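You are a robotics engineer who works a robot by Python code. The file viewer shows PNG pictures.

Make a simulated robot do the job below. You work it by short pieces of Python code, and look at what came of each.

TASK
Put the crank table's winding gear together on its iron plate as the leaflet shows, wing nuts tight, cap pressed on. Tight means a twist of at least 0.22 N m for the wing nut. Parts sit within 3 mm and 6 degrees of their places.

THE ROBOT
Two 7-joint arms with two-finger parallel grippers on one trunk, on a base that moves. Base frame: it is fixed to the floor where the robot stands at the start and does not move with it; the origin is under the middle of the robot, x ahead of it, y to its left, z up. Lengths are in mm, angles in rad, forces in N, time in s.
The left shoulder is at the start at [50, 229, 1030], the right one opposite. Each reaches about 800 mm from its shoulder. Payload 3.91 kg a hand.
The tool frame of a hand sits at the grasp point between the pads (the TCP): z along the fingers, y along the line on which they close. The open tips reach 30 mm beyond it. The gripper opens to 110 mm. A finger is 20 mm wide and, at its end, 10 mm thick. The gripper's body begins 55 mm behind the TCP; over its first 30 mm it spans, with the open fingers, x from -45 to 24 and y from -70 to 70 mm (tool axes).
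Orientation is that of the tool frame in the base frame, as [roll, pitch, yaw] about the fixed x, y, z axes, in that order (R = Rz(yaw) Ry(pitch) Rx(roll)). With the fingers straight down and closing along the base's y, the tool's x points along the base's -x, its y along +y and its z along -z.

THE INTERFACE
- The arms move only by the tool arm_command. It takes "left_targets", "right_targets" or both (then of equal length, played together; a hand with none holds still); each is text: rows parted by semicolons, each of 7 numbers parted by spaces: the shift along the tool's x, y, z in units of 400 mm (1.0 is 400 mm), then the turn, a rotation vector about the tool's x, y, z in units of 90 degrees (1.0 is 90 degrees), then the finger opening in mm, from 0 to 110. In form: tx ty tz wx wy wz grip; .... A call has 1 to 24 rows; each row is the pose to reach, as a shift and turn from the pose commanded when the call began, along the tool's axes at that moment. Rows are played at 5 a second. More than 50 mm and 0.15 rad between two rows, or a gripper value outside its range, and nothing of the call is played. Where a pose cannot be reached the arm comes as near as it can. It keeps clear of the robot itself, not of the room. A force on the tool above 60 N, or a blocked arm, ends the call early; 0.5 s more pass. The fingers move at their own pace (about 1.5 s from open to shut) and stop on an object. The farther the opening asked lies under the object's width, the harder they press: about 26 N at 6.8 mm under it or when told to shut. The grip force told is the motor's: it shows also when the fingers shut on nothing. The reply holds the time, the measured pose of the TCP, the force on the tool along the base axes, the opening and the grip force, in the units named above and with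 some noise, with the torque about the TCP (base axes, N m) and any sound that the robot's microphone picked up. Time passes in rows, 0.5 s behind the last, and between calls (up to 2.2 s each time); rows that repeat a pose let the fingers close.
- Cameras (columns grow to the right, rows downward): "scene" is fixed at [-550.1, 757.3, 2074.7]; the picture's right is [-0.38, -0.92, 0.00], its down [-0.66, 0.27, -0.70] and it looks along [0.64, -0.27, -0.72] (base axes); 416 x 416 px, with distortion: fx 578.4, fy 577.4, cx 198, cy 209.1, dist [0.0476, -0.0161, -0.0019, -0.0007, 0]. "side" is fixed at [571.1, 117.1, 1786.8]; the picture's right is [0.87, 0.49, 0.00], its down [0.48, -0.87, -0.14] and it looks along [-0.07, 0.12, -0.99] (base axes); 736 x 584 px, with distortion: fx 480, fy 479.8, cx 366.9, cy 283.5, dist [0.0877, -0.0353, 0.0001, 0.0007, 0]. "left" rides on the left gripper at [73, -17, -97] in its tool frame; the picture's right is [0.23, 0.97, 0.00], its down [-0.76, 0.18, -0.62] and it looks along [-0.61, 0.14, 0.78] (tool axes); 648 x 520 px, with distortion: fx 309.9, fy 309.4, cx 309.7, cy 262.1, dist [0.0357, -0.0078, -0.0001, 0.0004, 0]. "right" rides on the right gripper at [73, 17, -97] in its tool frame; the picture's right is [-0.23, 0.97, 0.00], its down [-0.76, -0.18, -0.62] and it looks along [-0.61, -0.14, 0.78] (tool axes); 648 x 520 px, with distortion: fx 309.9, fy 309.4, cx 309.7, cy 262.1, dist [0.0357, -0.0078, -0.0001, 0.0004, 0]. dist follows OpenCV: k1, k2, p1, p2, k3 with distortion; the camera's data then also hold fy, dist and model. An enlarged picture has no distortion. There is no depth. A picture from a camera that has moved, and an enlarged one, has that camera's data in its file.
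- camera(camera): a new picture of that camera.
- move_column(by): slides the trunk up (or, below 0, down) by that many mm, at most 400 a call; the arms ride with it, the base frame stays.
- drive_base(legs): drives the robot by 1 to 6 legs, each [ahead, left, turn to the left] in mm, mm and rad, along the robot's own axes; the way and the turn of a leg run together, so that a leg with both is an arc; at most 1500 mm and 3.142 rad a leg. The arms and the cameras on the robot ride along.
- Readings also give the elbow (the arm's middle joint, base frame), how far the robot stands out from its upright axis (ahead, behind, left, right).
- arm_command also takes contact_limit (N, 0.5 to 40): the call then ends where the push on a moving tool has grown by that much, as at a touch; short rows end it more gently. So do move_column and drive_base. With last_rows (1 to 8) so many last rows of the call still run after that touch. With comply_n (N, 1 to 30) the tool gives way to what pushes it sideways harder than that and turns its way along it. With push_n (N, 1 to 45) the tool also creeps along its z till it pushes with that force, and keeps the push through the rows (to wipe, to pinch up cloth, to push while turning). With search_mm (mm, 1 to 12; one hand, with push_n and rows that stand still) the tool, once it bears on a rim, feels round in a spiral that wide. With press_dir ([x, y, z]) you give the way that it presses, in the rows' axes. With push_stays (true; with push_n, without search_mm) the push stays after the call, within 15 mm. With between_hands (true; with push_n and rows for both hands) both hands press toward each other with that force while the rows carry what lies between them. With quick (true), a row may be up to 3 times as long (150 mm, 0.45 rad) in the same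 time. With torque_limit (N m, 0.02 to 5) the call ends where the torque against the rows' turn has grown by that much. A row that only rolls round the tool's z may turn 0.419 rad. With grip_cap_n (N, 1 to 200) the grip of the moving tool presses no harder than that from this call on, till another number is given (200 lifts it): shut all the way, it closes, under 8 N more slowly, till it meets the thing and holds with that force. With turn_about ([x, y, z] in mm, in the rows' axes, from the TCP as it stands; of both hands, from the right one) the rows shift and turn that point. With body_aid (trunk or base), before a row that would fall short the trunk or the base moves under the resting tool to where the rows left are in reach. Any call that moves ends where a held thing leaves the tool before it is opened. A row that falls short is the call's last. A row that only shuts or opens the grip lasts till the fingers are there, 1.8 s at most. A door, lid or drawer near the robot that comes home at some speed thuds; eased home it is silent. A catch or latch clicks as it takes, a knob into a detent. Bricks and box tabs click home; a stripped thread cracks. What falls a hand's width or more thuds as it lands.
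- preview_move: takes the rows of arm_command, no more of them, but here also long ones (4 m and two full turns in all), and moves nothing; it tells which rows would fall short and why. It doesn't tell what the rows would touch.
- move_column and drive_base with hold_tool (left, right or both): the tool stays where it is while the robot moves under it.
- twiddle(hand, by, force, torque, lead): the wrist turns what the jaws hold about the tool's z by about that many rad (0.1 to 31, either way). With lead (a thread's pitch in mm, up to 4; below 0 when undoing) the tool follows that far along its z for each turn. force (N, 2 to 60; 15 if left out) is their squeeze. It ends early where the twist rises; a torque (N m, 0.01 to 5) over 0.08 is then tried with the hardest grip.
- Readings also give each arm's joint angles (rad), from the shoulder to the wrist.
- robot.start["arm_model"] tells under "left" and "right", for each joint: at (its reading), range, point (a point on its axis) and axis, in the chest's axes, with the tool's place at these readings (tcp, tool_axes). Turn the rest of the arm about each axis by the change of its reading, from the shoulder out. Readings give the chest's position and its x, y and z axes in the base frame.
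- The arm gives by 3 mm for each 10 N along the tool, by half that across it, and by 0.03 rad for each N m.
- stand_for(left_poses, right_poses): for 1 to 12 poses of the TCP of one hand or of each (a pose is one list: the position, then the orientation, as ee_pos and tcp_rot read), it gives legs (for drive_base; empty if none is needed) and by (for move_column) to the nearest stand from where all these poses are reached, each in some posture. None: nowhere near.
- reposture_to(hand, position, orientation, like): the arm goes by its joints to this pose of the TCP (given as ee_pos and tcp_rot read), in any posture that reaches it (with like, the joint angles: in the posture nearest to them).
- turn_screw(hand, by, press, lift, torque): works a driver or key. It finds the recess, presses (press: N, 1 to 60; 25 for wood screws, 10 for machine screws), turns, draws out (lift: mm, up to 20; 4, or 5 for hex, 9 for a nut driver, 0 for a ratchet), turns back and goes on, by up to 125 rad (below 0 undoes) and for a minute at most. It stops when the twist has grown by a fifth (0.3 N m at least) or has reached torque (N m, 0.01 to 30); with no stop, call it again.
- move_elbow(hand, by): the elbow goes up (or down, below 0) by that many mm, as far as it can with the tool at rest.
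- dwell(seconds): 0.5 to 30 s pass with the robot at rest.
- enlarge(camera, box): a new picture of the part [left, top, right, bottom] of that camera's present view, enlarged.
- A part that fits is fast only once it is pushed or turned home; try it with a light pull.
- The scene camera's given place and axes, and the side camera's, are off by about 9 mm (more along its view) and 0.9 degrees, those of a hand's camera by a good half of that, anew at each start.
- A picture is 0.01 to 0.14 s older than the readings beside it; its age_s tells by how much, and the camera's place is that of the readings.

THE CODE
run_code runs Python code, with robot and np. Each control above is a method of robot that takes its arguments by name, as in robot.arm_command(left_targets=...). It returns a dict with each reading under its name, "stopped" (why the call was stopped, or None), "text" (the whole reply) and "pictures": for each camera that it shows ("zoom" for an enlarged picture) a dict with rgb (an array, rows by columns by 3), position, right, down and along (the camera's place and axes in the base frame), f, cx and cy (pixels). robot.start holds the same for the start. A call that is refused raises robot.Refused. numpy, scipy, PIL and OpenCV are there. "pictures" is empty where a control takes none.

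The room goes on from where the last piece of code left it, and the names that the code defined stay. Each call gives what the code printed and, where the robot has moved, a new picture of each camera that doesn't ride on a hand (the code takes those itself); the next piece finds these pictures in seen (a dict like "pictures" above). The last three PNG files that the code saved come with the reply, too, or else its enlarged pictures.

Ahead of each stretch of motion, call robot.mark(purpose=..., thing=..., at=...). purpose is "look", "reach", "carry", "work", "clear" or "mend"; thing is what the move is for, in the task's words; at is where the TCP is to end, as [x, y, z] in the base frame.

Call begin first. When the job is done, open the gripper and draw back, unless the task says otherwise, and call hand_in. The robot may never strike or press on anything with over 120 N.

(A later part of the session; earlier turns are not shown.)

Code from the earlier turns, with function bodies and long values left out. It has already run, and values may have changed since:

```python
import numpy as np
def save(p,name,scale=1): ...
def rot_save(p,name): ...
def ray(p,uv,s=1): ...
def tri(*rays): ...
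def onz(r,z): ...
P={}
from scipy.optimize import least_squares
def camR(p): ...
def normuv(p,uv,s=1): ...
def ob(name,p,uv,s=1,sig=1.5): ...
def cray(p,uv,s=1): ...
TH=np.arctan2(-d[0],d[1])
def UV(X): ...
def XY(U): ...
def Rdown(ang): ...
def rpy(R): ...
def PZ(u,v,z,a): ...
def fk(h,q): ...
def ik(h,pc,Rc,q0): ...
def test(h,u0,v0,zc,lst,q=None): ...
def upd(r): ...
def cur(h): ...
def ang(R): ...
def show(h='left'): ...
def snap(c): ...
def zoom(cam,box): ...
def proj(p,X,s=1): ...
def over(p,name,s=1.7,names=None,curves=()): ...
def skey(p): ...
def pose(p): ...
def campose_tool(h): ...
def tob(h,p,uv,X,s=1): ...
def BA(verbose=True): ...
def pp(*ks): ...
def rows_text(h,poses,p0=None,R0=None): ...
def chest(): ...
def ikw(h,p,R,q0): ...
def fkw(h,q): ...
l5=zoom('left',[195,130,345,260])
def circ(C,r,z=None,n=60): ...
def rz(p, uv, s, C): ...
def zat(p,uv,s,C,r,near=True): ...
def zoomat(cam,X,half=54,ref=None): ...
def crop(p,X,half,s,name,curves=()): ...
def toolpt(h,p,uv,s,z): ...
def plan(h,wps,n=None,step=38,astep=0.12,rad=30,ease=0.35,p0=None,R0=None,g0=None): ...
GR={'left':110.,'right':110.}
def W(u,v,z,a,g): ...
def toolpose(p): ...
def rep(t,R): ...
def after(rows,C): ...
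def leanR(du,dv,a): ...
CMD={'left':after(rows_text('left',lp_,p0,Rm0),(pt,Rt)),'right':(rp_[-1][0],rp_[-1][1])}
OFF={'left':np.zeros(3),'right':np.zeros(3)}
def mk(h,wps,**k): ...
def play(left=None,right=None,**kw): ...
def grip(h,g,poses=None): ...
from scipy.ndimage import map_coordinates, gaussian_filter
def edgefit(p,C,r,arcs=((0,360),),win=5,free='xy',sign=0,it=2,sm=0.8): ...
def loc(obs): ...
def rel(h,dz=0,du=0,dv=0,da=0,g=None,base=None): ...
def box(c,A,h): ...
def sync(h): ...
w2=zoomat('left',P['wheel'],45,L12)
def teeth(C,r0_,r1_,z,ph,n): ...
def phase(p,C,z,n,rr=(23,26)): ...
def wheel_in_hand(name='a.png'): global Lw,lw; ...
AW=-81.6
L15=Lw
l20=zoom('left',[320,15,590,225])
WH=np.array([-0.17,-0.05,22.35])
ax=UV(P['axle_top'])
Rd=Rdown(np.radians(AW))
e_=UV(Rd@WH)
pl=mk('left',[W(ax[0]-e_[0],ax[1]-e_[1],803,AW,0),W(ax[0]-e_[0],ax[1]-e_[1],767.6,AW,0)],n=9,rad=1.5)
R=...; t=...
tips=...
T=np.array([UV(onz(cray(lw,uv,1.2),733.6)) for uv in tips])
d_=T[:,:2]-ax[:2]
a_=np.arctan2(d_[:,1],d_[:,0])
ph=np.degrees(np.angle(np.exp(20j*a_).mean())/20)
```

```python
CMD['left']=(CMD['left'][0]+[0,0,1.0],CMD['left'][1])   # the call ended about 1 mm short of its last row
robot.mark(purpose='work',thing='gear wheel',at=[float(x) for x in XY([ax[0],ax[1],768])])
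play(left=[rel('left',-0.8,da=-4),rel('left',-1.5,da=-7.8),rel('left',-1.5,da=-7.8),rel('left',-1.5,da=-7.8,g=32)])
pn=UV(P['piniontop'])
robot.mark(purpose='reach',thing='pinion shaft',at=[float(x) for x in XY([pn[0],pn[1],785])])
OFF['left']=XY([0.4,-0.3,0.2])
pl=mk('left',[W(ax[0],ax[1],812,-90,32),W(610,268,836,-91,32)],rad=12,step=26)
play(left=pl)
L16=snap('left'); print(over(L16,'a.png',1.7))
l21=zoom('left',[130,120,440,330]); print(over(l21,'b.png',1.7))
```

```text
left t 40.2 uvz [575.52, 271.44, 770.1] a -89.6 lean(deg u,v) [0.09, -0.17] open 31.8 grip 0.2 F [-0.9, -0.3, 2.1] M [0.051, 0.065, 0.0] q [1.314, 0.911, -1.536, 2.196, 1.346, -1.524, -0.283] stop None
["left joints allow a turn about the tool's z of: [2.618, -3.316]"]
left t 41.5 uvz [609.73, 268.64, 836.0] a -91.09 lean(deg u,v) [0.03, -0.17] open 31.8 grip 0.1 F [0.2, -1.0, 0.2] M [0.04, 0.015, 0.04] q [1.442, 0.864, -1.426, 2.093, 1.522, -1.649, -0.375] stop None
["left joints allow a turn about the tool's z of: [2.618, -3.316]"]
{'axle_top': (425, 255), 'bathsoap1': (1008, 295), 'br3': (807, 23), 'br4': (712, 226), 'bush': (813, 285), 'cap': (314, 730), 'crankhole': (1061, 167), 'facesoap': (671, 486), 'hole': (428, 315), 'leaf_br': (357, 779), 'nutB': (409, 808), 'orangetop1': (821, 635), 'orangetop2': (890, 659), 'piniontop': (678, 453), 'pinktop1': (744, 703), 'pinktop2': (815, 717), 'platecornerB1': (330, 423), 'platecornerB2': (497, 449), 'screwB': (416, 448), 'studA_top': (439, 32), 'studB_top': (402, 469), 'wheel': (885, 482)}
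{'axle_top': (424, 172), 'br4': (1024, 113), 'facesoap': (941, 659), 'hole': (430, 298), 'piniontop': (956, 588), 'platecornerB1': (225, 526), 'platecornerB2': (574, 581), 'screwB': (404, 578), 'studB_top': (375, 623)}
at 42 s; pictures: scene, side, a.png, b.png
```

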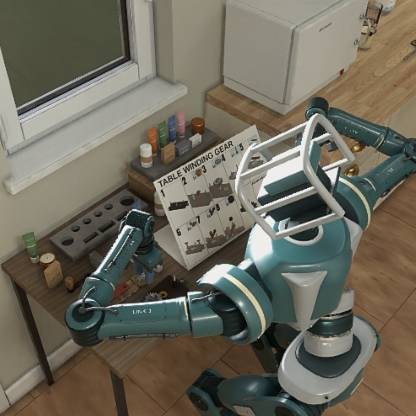

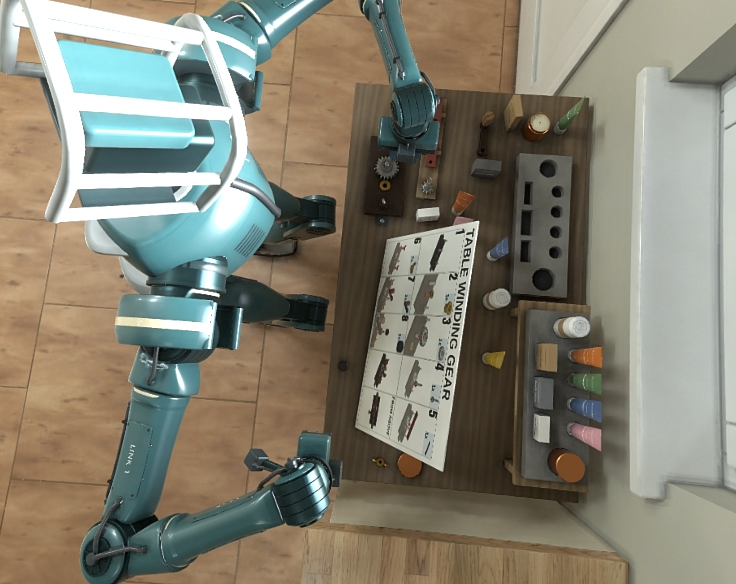

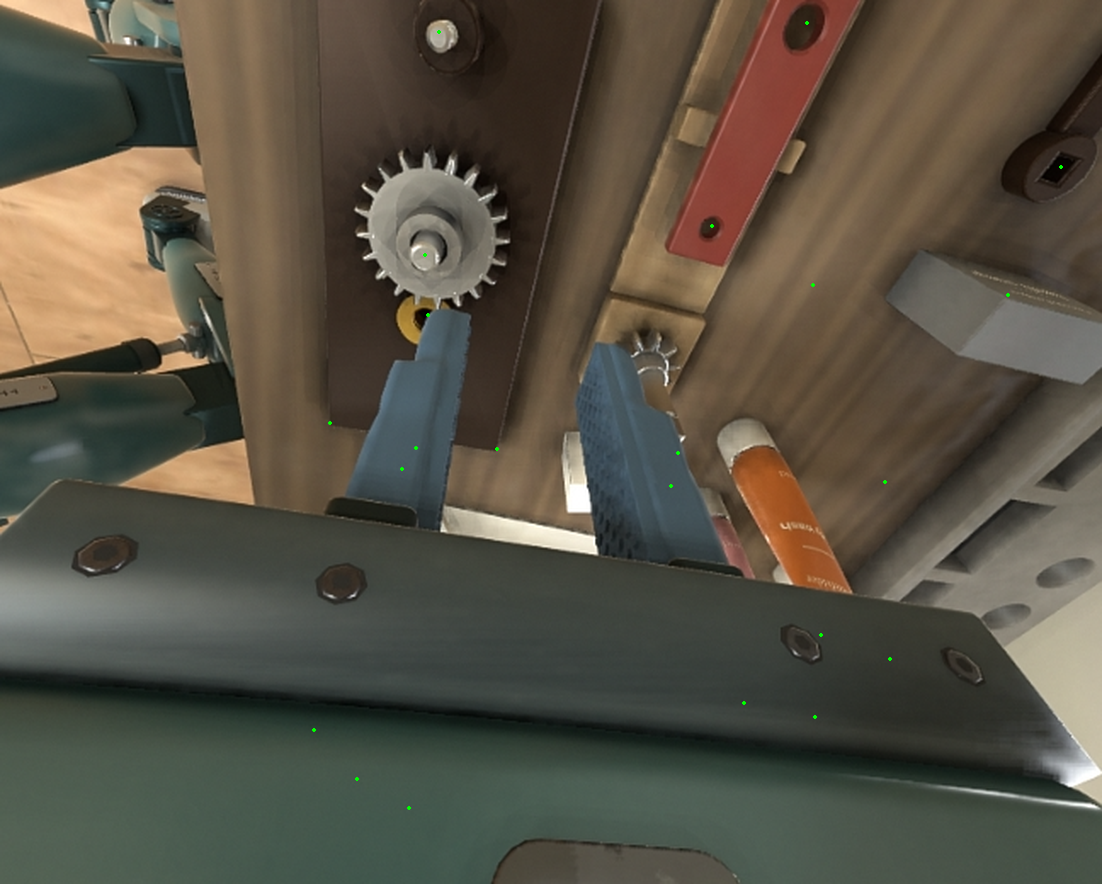

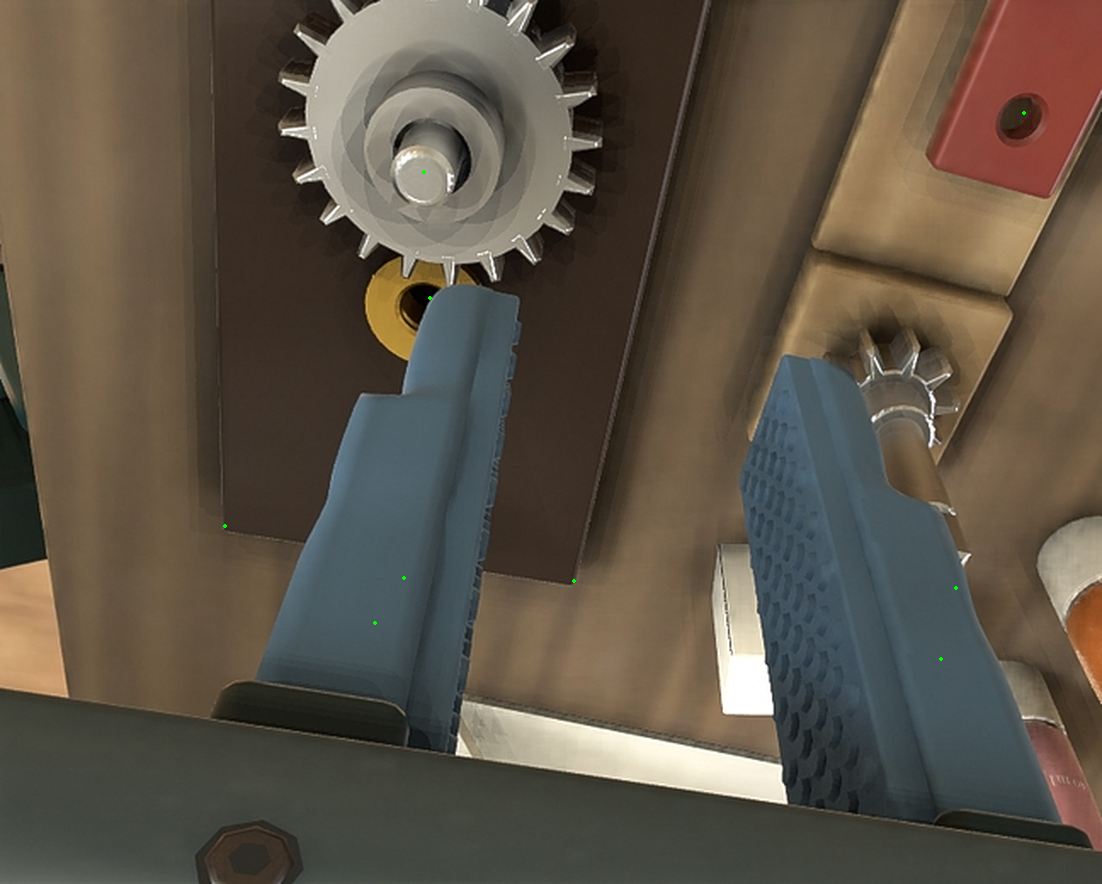

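```python
t,R=loc([('axle_top',l21,(423,178),1.7),('br4',l21,(1022,119),1.7),('platecornerB1',l21,(224,531),1.7),('platecornerB2',l21,(573,584),1.7),('studA_top',L16,(439,36),1.7)]); print(rep(t,R),rep(*CMD['left']))
w3=zoomat('left',P['axle_top']-[0,0,25],62,L16)
Cw,rw,e=edgefit(w3,P['axle_top']*[1,1,0]+[0,0,746],10.92,arcs=((0,360),),win=8,free='xyz',it=3); print('hub',UV(Cw).round(2).tolist(),e)
Cd,rd,e=edgefit(w3,P['axle_top']*[1,1,0]+[0,0,735],22,arcs=((0,360),),win=8,free='xyr',it=3); print('disc',UV(Cd).round(2).tolist(),rd,e)
Cd0,rd0,e=edgefit(w2,P['wheel']*[1,1,0]+[0,0,719.5],22,arcs=((0,360),),win=8,free='xyr',it=3); print('disc before',UV(Cd0).round(2).tolist(),rd0,e)
def gearphase(p,C,z,n,rr):
    img=p['rgb'].astype(float).mean(2); a=np.radians(np.arange(0,360,0.5)); out=0
    for r_ in rr:
        uv=proj(p,np.c_[C[0]+r_*np.cos(a+TH),C[1]+r_*np.sin(a+TH),0*a+z]); I=map_coordinates(img,[uv[:,1],uv[:,0]],order=1); out+=((I-I.mean())*np.exp(1j*n*a)).mean()
    return np.degrees(np.angle(out))/n
ph=gearphase(w3,Cd,735,20,(23,24,25)); print('phase',ph)
over(w3,'a.png',1.6,names=['axle_top'],curves=[circ(Cw,rw),circ(Cd,rd),circ(P['hole'],11.93,723.6)]+teeth(Cd,22,27,735,ph,20))
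s7=zoom('side',[355,140,445,215]); over(s7,'b.png',1.5,names=['axle_top','studB_top'],curves=[circ(P['axle_top'],10.92,746),circ(P['hole'],11.93,723.6)])
```

```text
loc [0.14, -0.84, -0.11] res [-0.1 -0.2  0.2 -0.2  0.1 -0.5  0.1  0.2 -0.2  0.3]
([609.7, 267.73, 835.81], np.float64(-91.13), [0.06, -0.11]) ([610.4, 267.7, 836.2], np.float64(-91.0), [0.0, 0.0])
hub [575.69, 270.83, 746.88] 0.025531982394995545
disc [575.51, 270.17, 735.0] 22.56384994847647 0.036280717316676814
disc before [815.62, 191.84, 719.5] 22.424697776833202 0.034334086037628
phase -8.316330902458835
at 42 s; pictures: a.png, b.png
```

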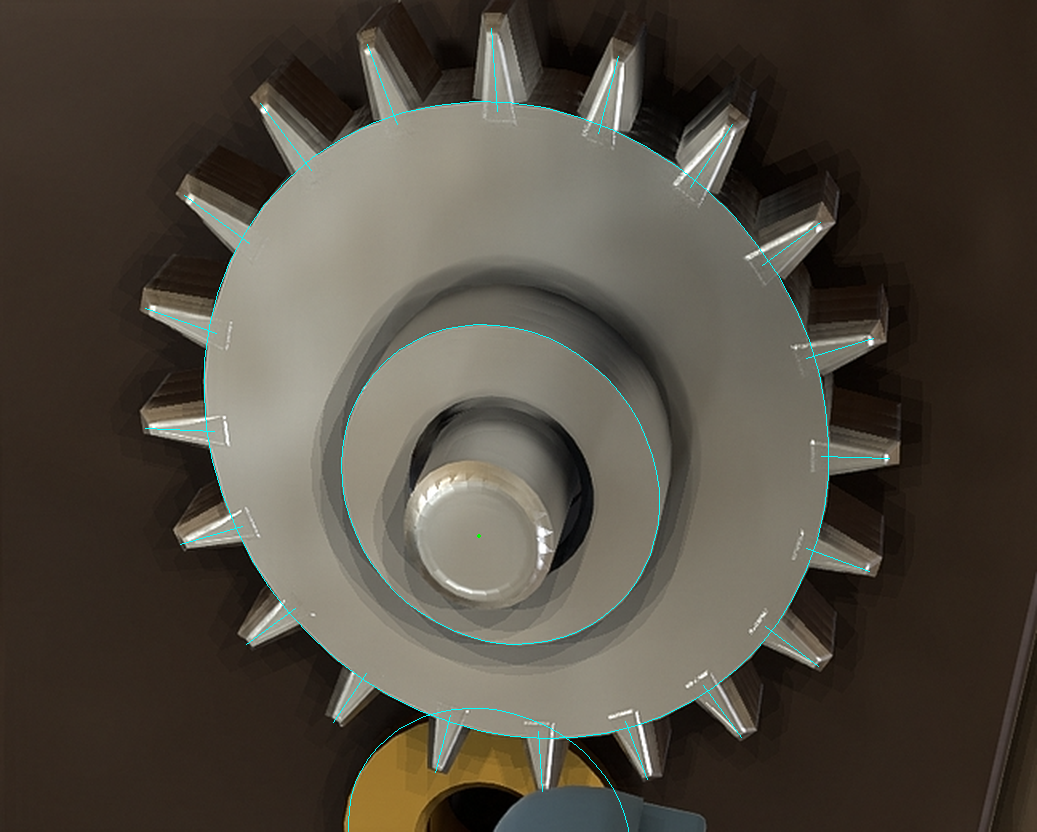

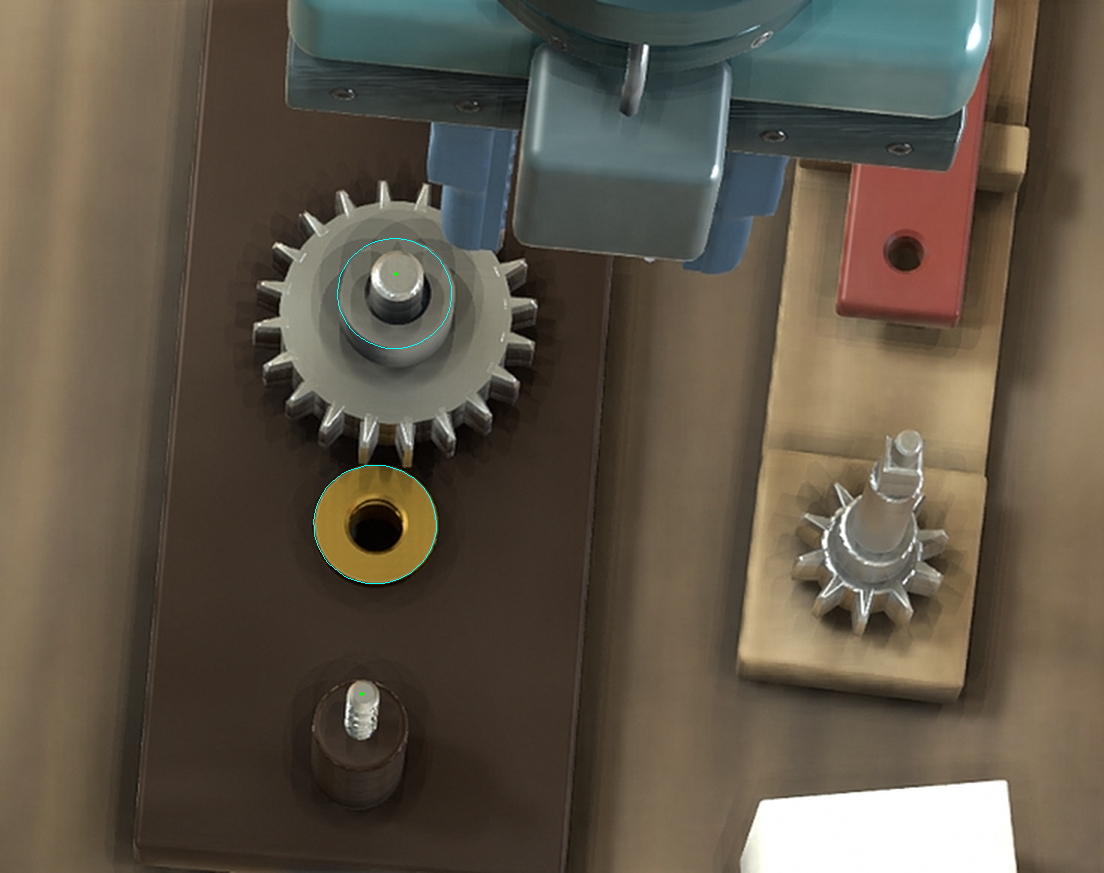

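```python
Pn=P['piniontop']
for nm,z0,rr,arcs in (('shoulder',772,4.9,((20,170),)),('collar',742,7.5,((20,170),)),('root',731,9.8,((20,170),))):
    print(nm,zat(l5,{'shoulder':(200,592),'collar':(258,443),'root':(272,388)}[nm],1.7,Pn,rr))
print('square top',zat(l5,(183,663),1.7,Pn,3.5))
OFF['left']=CMD['left'][0]-t; pn=UV(Pn)
pl=mk('left',[W(pn[0],pn[1],836,-93,30),W(pn[0],pn[1],785,-93,26)],rad=10,step=26)
play(left=pl)
L17=snap('left'); l22=zoom('left',[215,130,415,330]); print(over(l22,'a.png',1.7))
```

```text
shoulder 770.91
collar 742.3
root 732.97
square top 782.13
left t 43.1 uvz [671.5, 234.66, 786.7] a -93.27 lean(deg u,v) [-0.16, -0.16] open 26.8 grip 0.1 F [0.4, 0.4, -0.8] M [0.013, 0.005, 0.01] q [1.368, 0.665, -1.491, 1.796, 1.412, -1.562, -0.508] stop None
["left joints allow a turn about the tool's z of: [2.443, -3.491]"]
{'facesoap': (672, 704), 'piniontop': (542, 575), 'platecornerB2': (92, 587)}
at 43 s; pictures: scene, side, a.png
```

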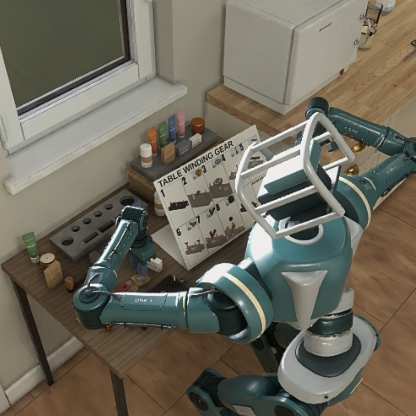

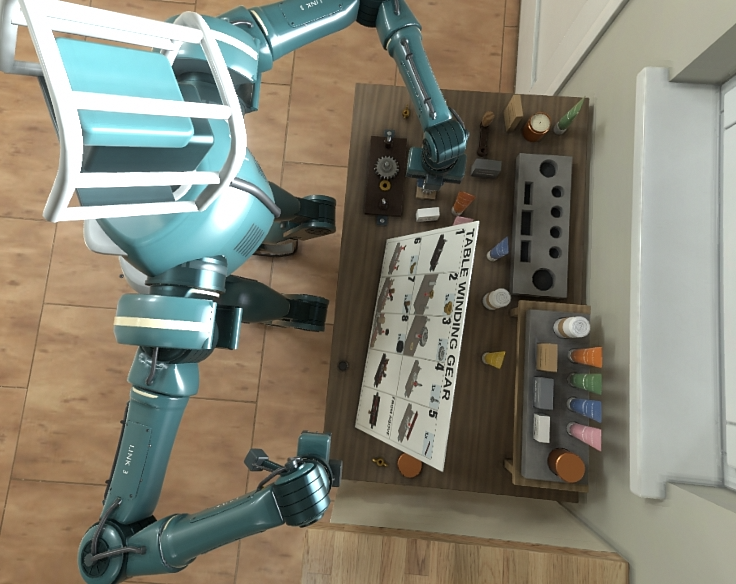

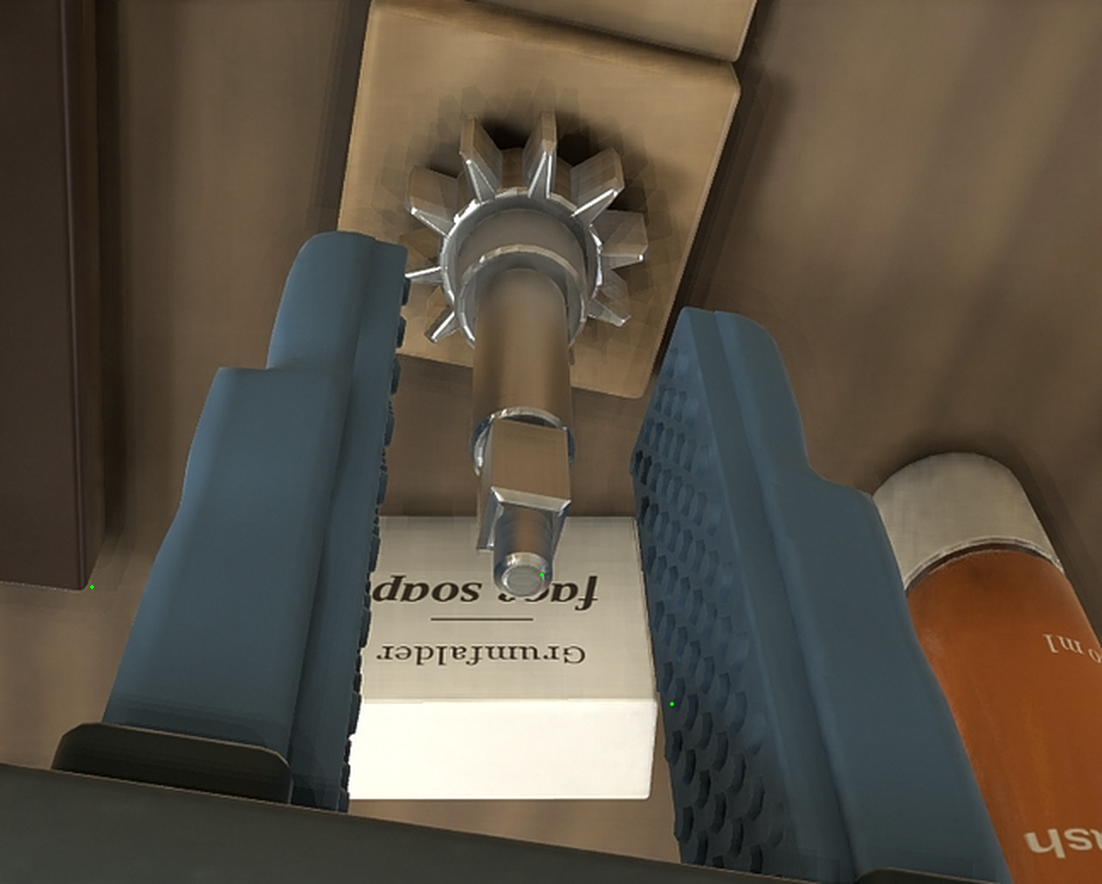

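```python
t,R=loc([('piniontop',l22,(522,578),1.7),('platecornerB2',l22,(85,588),1.7)]); print(rep(t,R),rep(*CMD['left']))
e_=UV(P['piniontop']-t); print('pinion - tool',e_)
g_=rel('left',-2,e_[0],e_[1],g=22)
robot.mark(purpose='carry',thing='pinion shaft',at=[float(x) for x in XY([575.4,232.5,786])])
pl=[g_,(g_[0],g_[1],0)]+[(g_[0]+[0,0,dz],g_[1],0) for dz in (2,6,12,20,29,35)]
play(left=pl)
L18=snap('left'); l23=zoom('left',[215,130,415,330]); print(over(l23,'a.png',1.7))
```

```text
loc [1.54, -0.22, -0.71] res [ 0.8 -0.1 -0.8  0.1]
([671.52, 233.91, 785.32], np.float64(-93.23), [-0.26, -0.05]) ([671.73, 233.26, 785.39], np.float64(-93.0), [0.0, 0.0])
pinion - tool [-0.5 -0.6  4.8]
left t 45.3 uvz [670.79, 233.34, 817.6] a -93.21 lean(deg u,v) [-0.22, -0.22] open 9.0 grip 26.5 F [0.2, -0.7, -1.0] M [-0.018, 0.008, -0.01] q [1.417, 0.667, -1.449, 1.81, 1.464, -1.625, -0.499] stop None
["left joints allow a turn about the tool's z of: [2.443, -3.491]"]
{'facesoap': (652, 544), 'piniontop': (536, 364), 'platecornerB2': (138, 456)}
at 45 s; pictures: scene, side, a.png
```

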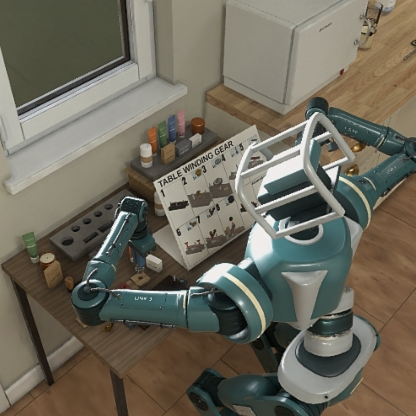

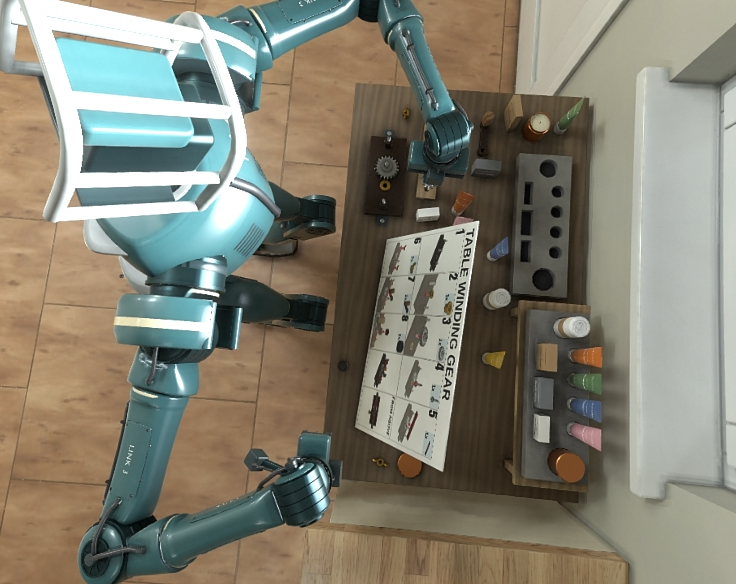

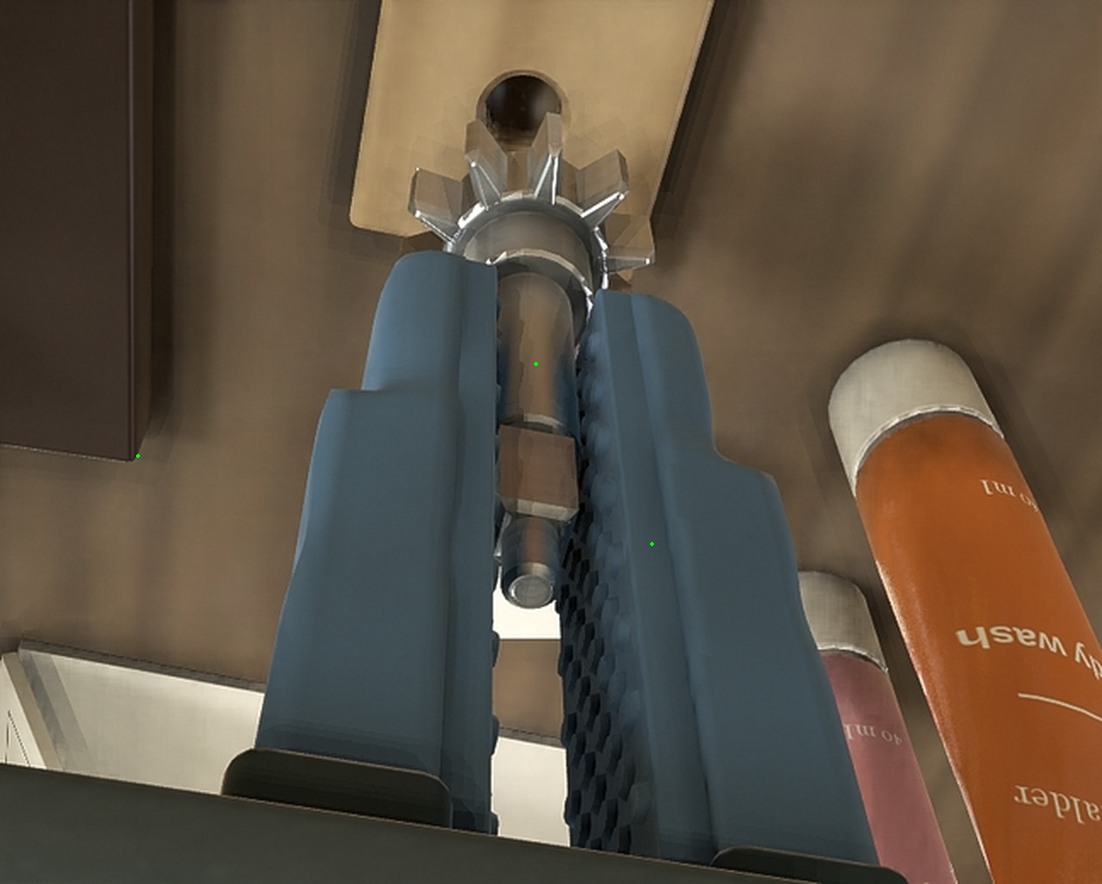

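```python
top_t=toolpt('left',l23,(529,589),1.7,-6.8); print('top in tool',top_t)
tp=np.array([toolpt('left',l23,uv,1.7,50.8) for uv in [(555,155),(624,190),(651,262),(471,158),(412,207)]])
f=lambda x:np.linalg.norm(tp[:,:2]-x[:2],axis=1)-x[2]; x=least_squares(f,[0,0,15]).x; print('teeth centre',x, np.degrees(np.arctan2(tp[:,1]-x[1],tp[:,0]-x[0])))
tp0=np.array([toolpt('left',l22,uv,1.7,52.8) for uv in [(549,150),(619,186),(644,258),(465,153),(409,203)]])
f=lambda x:np.linalg.norm(tp0[:,:2]-x[:2],axis=1)-x[2]; x0=least_squares(f,[0,0,15]).x; print('before',x0,toolpt('left',l22,(522,578),1.7,-4.8), np.degrees(np.arctan2(tp0[:,1]-x0[1],tp0[:,0]-x0[0])))
CMD['left']=(CMD['left'][0],leanR(-0.1,-0.1,-93.15))
h_=UV(P['hole']); OFF['left']=XY([0.2,-0.6,0.1])
pl=mk('left',[W(h_[0]+15,h_[1],822,-90.5,0),W(h_[0],h_[1],815,-90,0),W(h_[0],h_[1],801,-90,0)],rad=8,step=22)
play(left=pl)
L19=snap('left'); l24=zoom('left',[215,80,415,320]); print(over(l24,'a.png',1.7)); print(over(L19,'b.png',1.7))
```

```text
top in tool [-0.2 -0.1 -6.8]
teeth centre [-0.4 -0.1 14.8] [  0.7  34.5  70.8 -35.4 -69.4]
before [-0.5 -0.6 14.6] [-0.7 -0.6 -4.8] [  0.4  35.8  72.5 -36.5 -70.6]
left t 47.2 uvz [575.73, 233.67, 800.9] a -89.94 lean(deg u,v) [0.21, -0.06] open 9.0 grip 26.2 F [0.3, 0.2, -0.2] M [0.057, 0.029, -0.01] q [1.384, 0.784, -1.494, 2.187, 1.428, -1.599, -0.178] stop None
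["left joints allow a turn about the tool's z of: [2.793, -3.142]"]
{'axle_top': (599, 125), 'hole': (520, 324), 'platecornerB1': (223, 615), 'platecornerB2': (649, 688), 'screwB': (433, 681), 'studB_top': (452, 743)}
{'axle_top': (558, 195), 'br1': (516, 462), 'br4': (915, 170), 'bush': (1010, 256), 'cap': (331, 762), 'facesoap': (802, 503), 'hole': (522, 288), 'leaf_br': (372, 810), 'nutB': (426, 840), 'orangetop1': (1068, 710), 'piniontop': (880, 466), 'pinktop1': (920, 781), 'pinktop2': (1001, 796), 'platecornerB1': (385, 421), 'platecornerB2': (580, 455), 'screwB': (482, 452), 'studB_top': (490, 480), 'wheel': (1041, 499)}
at 47 s; pictures: scene, side, a.png, b.png
```

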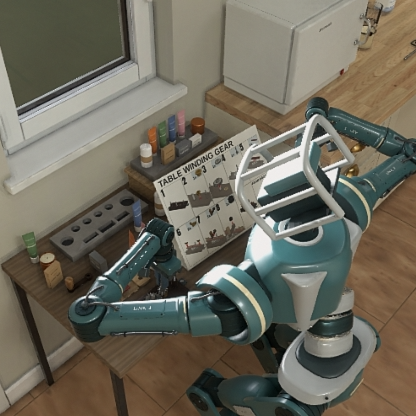

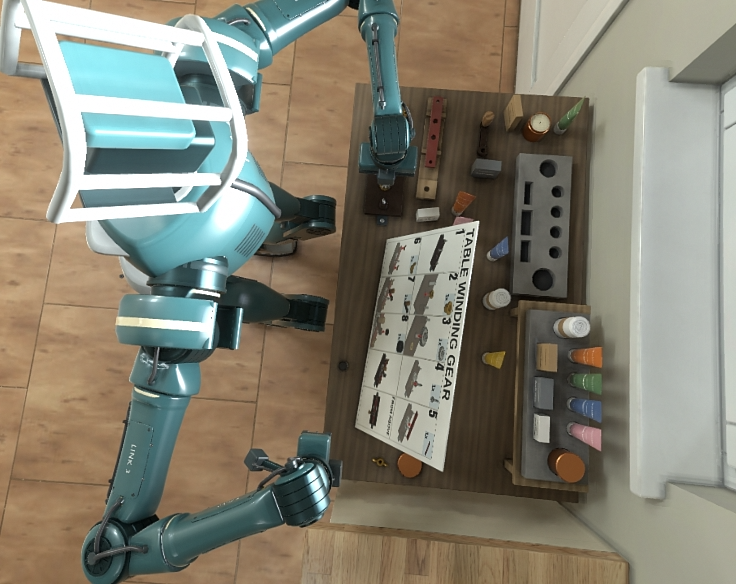

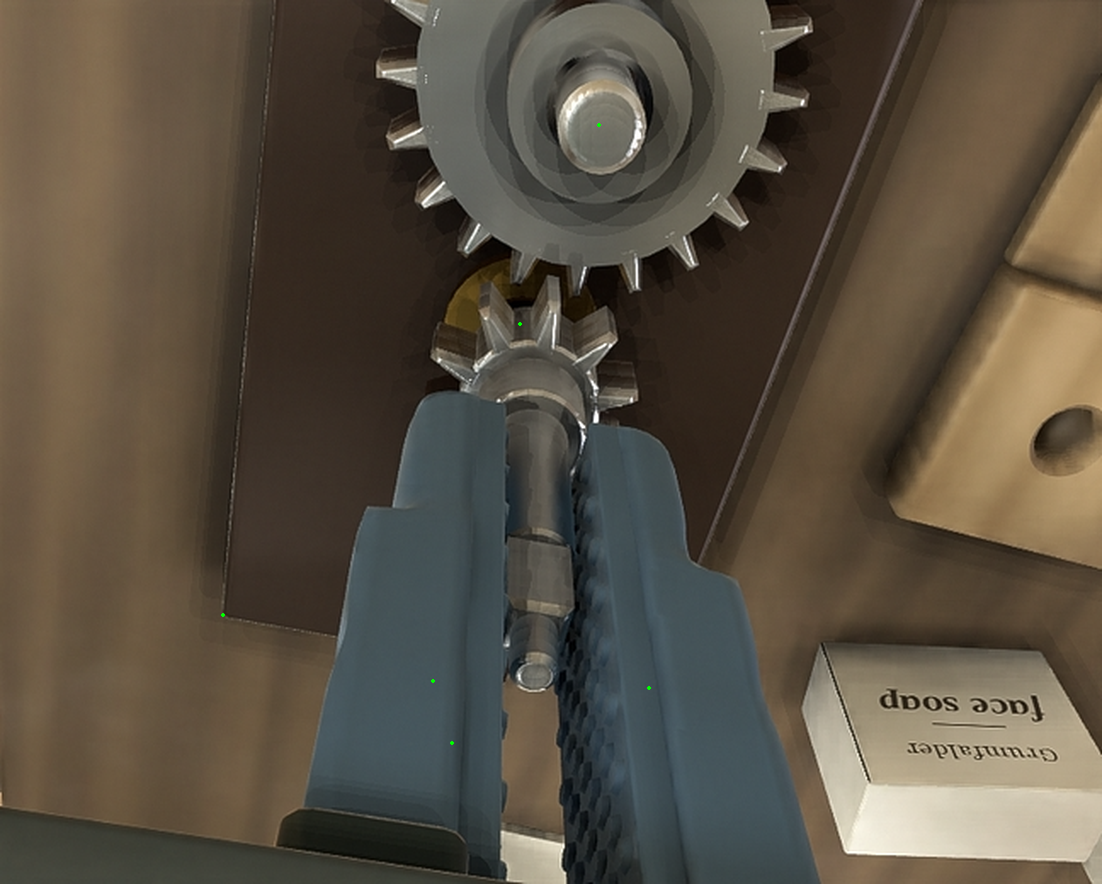

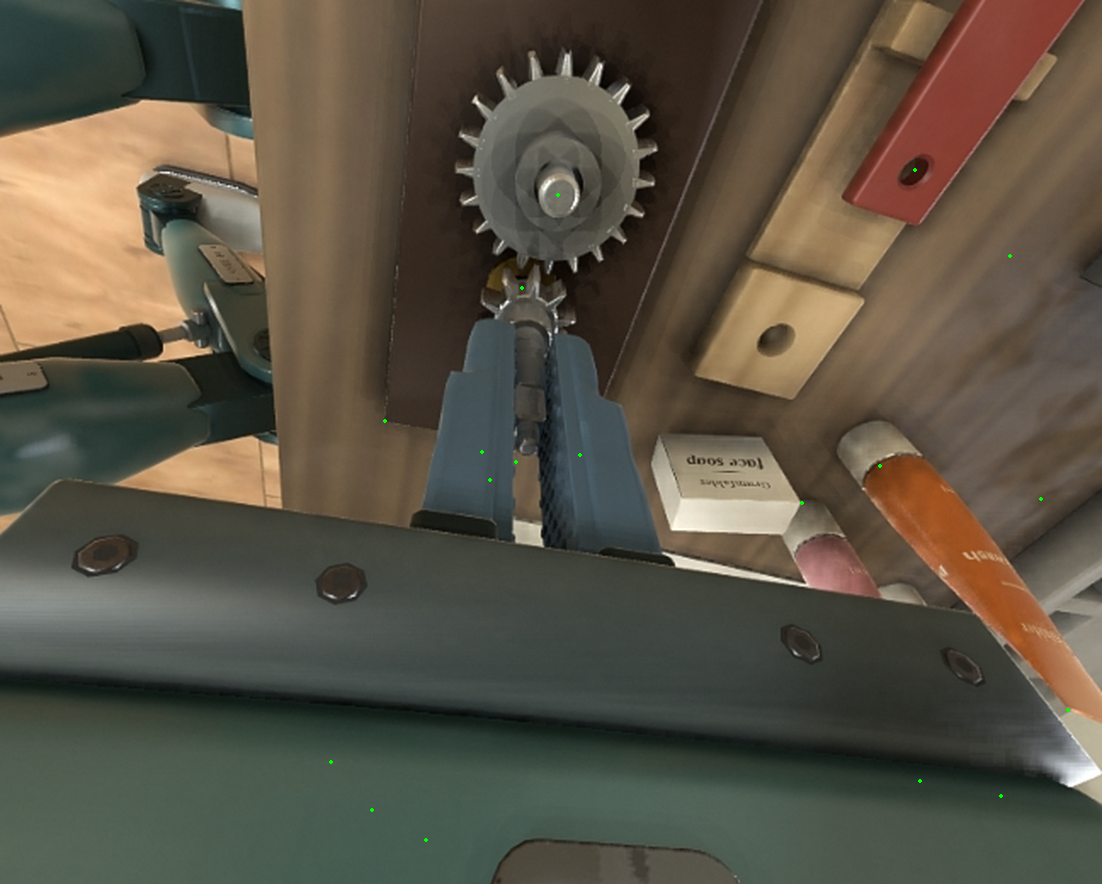

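```python
t,R=loc([('axle_top',l24,(601,128),1.7),('platecornerB1',l24,(223,617),1.7),('br4',L19,(916,171),1.7)]); print(rep(t,R),rep(*CMD['left']))
jb=t+R@[-0.4,-0.1,70]; tgt=XY([575.45,232.35,0]); e_=UV(tgt-jb); print('journal',UV(jb),'correction',e_[:2])
pl=plan('left',[rel('left',-3,e_[0],e_[1]),rel('left',-17.5,e_[0],e_[1])],n=7,rad=1,p0=CMD['left'][0],R0=CMD['left'][1])
r=play(left=pl,contact_limit=5)
L20=snap('left'); l25=zoom('left',[215,80,415,320]); print(over(l25,'a.png',1.7))
```

```text
loc [-0.13, -0.39, 0.25] res [-0.3 -0.   0.4 -0.2  0.   0.1]
([576.1, 232.41, 799.59], np.float64(-89.97), [0.26, -0.04]) ([575.6, 231.93, 801.1], np.float64(-90.0), [0.0, 0.0])
journal [576.3 232.  729.6] correction [-0.9  0.4]
left t 49.2 uvz [574.57, 232.33, 788.2] a -89.94 lean(deg u,v) [0.21, -0.06] open 9.0 grip 26.4 F [0.8, -0.6, 1.0] M [-0.004, -0.009, 0.0] q [1.356, 0.784, -1.511, 2.182, 1.391, -1.58, -0.182] stop stopped in row 7 (left hand): the force on the tool changed by as much as was asked; the commanded pose now lies on the row's line, as far along as the tool got
["left joints allow a turn about the tool's z of: [2.793, -3.142]", "stopped in row 7 (left hand): the force on the tool changed by as much as was asked; the commanded pose now lies on the row's line, as far along as the tool got"]
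{'axle_top': (614, 162), 'hole': (527, 360), 'platecornerB1': (215, 657), 'platecornerB2': (659, 732), 'screwB': (434, 723), 'studB_top': (454, 804)}
at 49 s; pictures: scene, side, a.png
```

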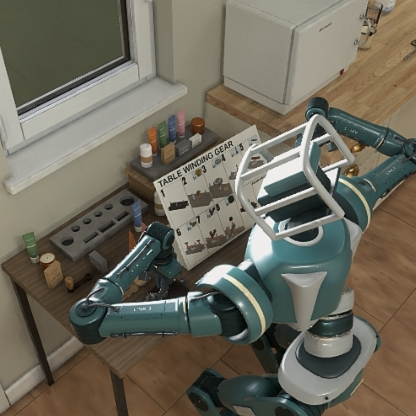

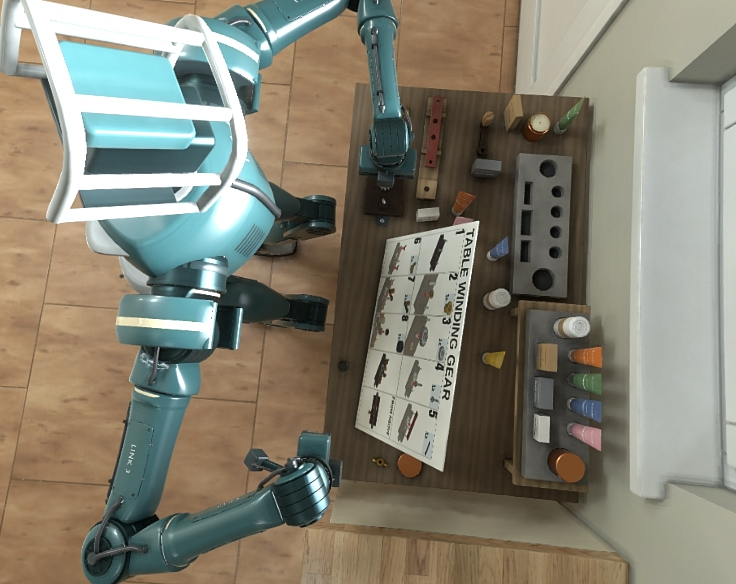

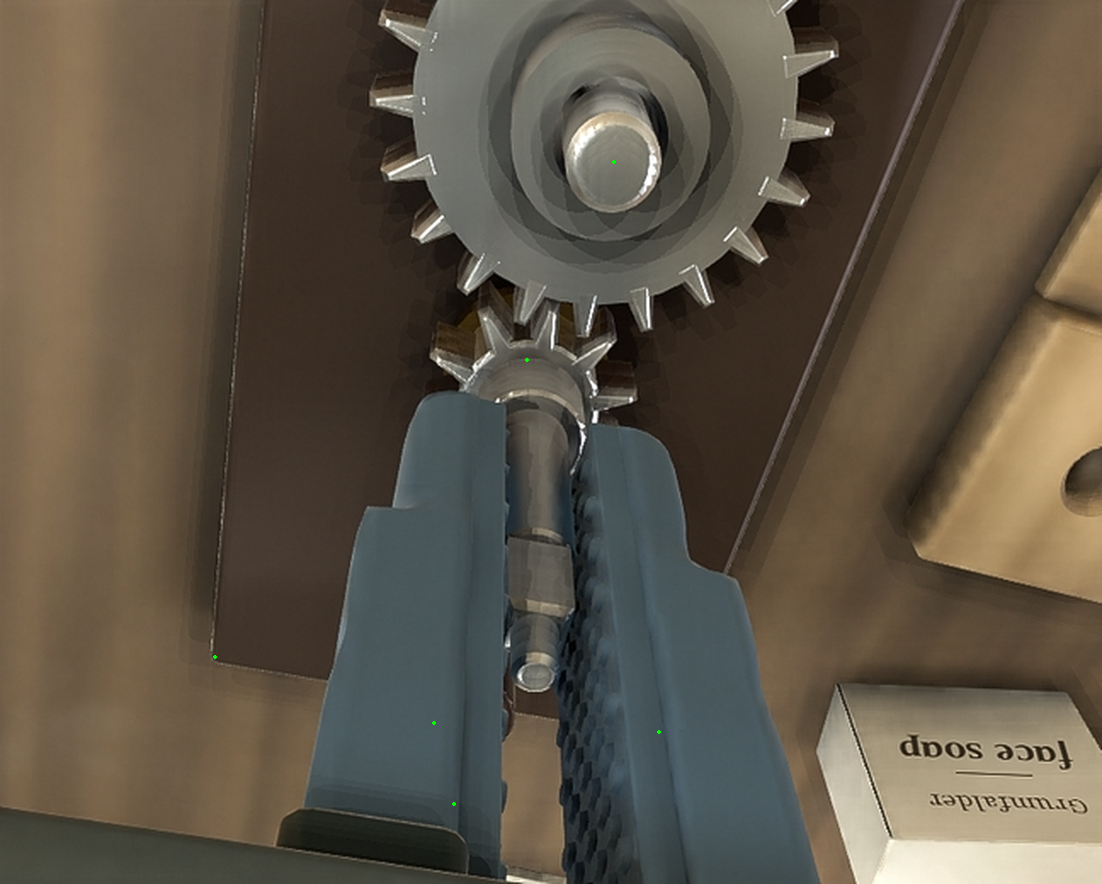

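```python
t,R=loc([('axle_top',l25,(612,166),1.7),('platecornerB1',l25,(212,662),1.7)]); print(rep(t,R),rep(*CMD['left']),'gear top',t[2]-50.8,'pin top',t[2]+6.8)
ok=abs(t[2]-50.8-735.7)<1.5
CMD['left']=(np.r_[CMD['left'][0][:2],t[2]+1.2],CMD['left'][1])
bm=UV((P['br2']+P['br3'])/2); d=UV(P['br1']-P['br4']); AB=-90-np.degrees(np.arctan2(d[0],d[1])); print(bm,AB)
if ok:
    robot.mark(purpose='reach',thing='bridge',at=[float(x) for x in XY([bm[0],bm[1],755])])
    OFF['left']=XY([0.2,-0.3,0.8])
    rl=rel('left',0,g=26); GR['left']=26
    pl=[rl]+mk('left',[W(575.3,232.3,842,-90,30),W(bm[0]-10,bm[1]-14,835,AB,40),W(bm[0],bm[1],812,AB,40),W(bm[0],bm[1],785,AB,38)],rad=12,step=32)
    play(left=pl)
    L21=snap('left'); print(over(L21,'a.png',1.7))
    s8=zoom('side',[355,140,445,215]); over(s8,'b.png',1.5,names=['axle_top','studB_top'])
```

```text
loc [0.3, -0.64, 0.58] res [-0.1  0.2  0.4 -0.6]
([575.59, 232.98, 787.04], np.float64(-89.91), [0.23, -0.09]) ([574.74, 232.31, 783.6], np.float64(-90.0), [0.0, 0.0]) gear top 736.2363990175921 pin top 793.836399017592
[677.1 370.3 731.1] -92.58991858048077
left t 52.2 uvz [675.94, 370.92, 784.6] a -92.58 lean(deg u,v) [0.09, -0.0] open 37.9 grip 0.0 F [-1.0, -0.8, 0.8] M [-0.004, -0.009, 0.0] q [1.356, 1.002, -1.461, 1.806, 1.44, -1.527, -0.819] stop None
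["left joints allow a turn about the tool's z of: [2.094, -3.84]"]
{'axle_top': (193, 560), 'bathsoap1': (745, 575), 'bathsoap2': (878, 595), 'br1': (600, 46), 'br2': (545, 258), 'br3': (515, 375), 'br4': (483, 500), 'bush': (604, 524), 'cap': (237, 843), 'crankhole': (801, 443), 'facesoap': (500, 689), 'hole': (248, 553), 'knobtop': (1007, 346), 'leaf_br': (294, 874), 'nutA': (296, 98), 'piniontop': (445, 727), 'platecornerA1': (49, 293), 'platecornerA2': (334, 339), 'platecornerB1': (179, 628), 'platecornerB2': (346, 641), 'screwA': (199, 269), 'screwB': (272, 637), 'studA_top': (130, 457), 'studB_top': (219, 707), 'wheel': (719, 664)}
at 52 s; pictures: scene, side, a.png, b.png
```

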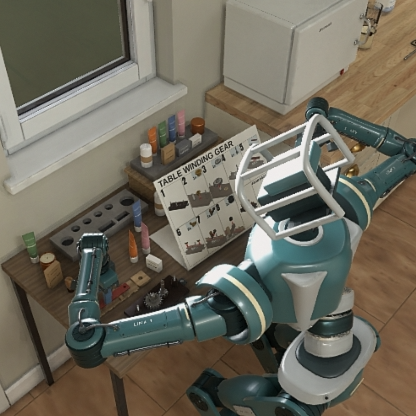

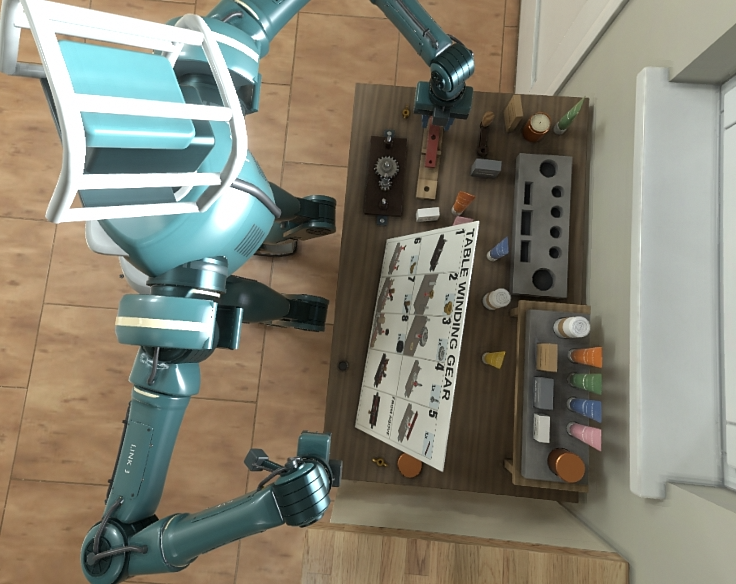

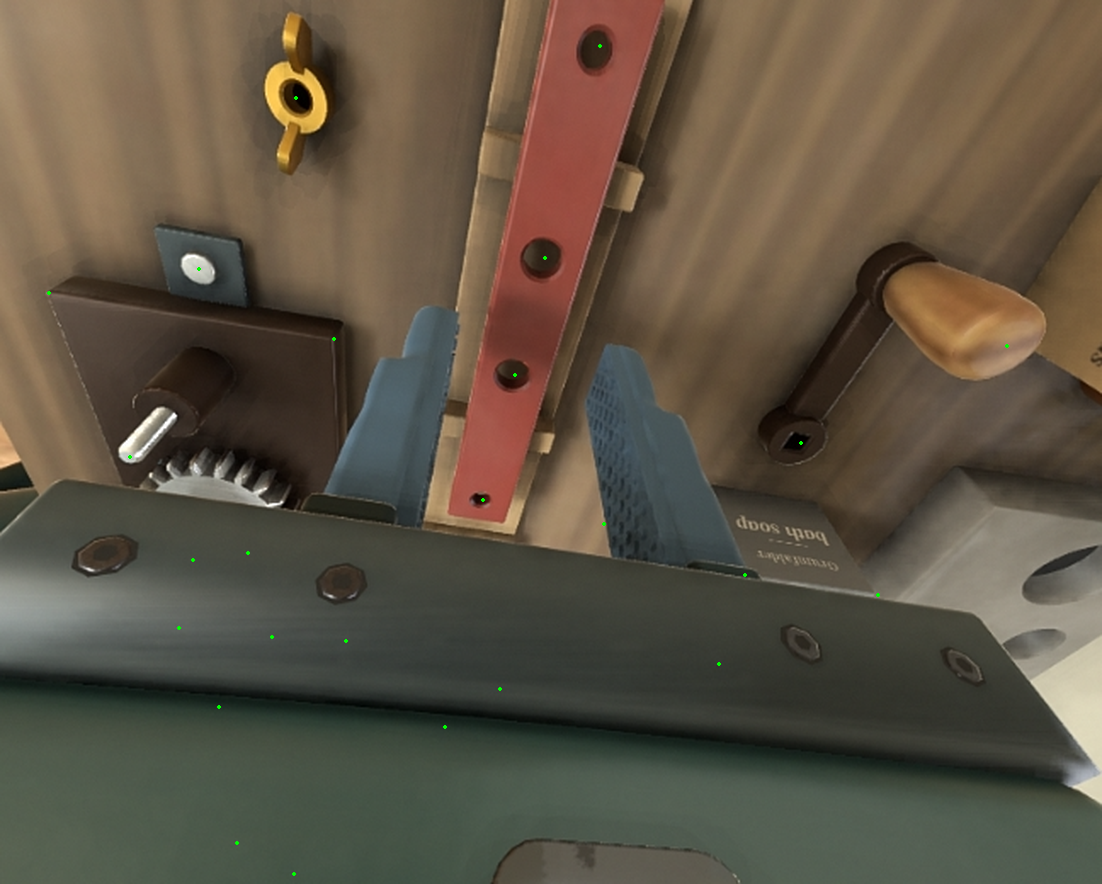

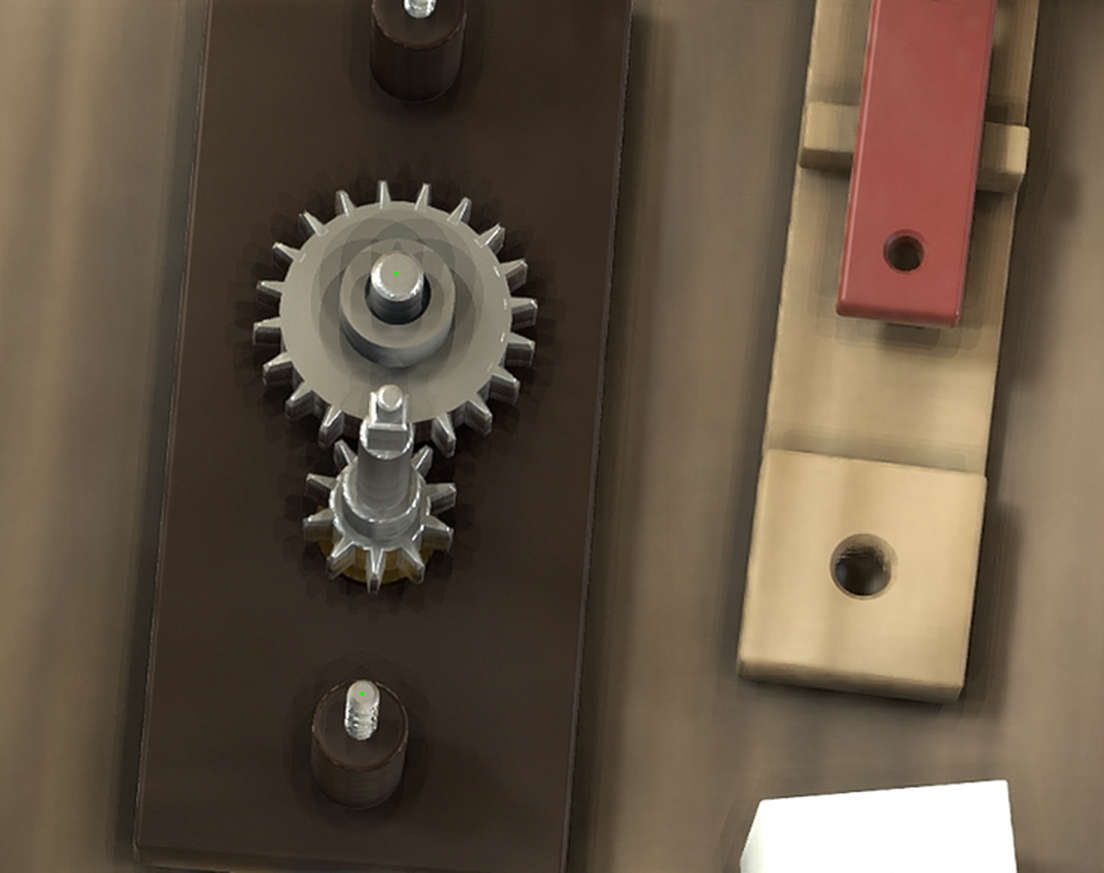

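```python
l26=zoom('left',[10,0,410,320]); print(over(l26,'a.png',1.7,names=[]))
l27=zoom('left',[110,0,240,110]); over(l27,'b.png',1.5,names=[])
l28=zoom('left',[425,125,635,290]); over(l28,'c.png',1.5,names=[])
def prev(h,wps): 
    print(robot.preview_move(**{h+'_targets':rows_text(h,wps,*CMD[h])})['text'])
prev('left',[W(677,370,755,AB,0),W(677,370,840,AB,0),W(640,320,860,-30,0),W(600,270,860,30,0),W(575.4,251.6,850,90,0),W(575.4,251.6,776,90,0),W(575.4,251.6,776,92,0)])
```

```text
{}
left hand would fall short: row 5, 6, 7 (row 5: joint 7 at its end (1 is at the shoulder); short by 2.0 mm and 0.349 rad; another posture of the arm reaches the last pose; with body_aid the robot looks for a place from which the rows are in reach)
at 52 s; pictures: scene, side, a.png, b.png, c.png
```

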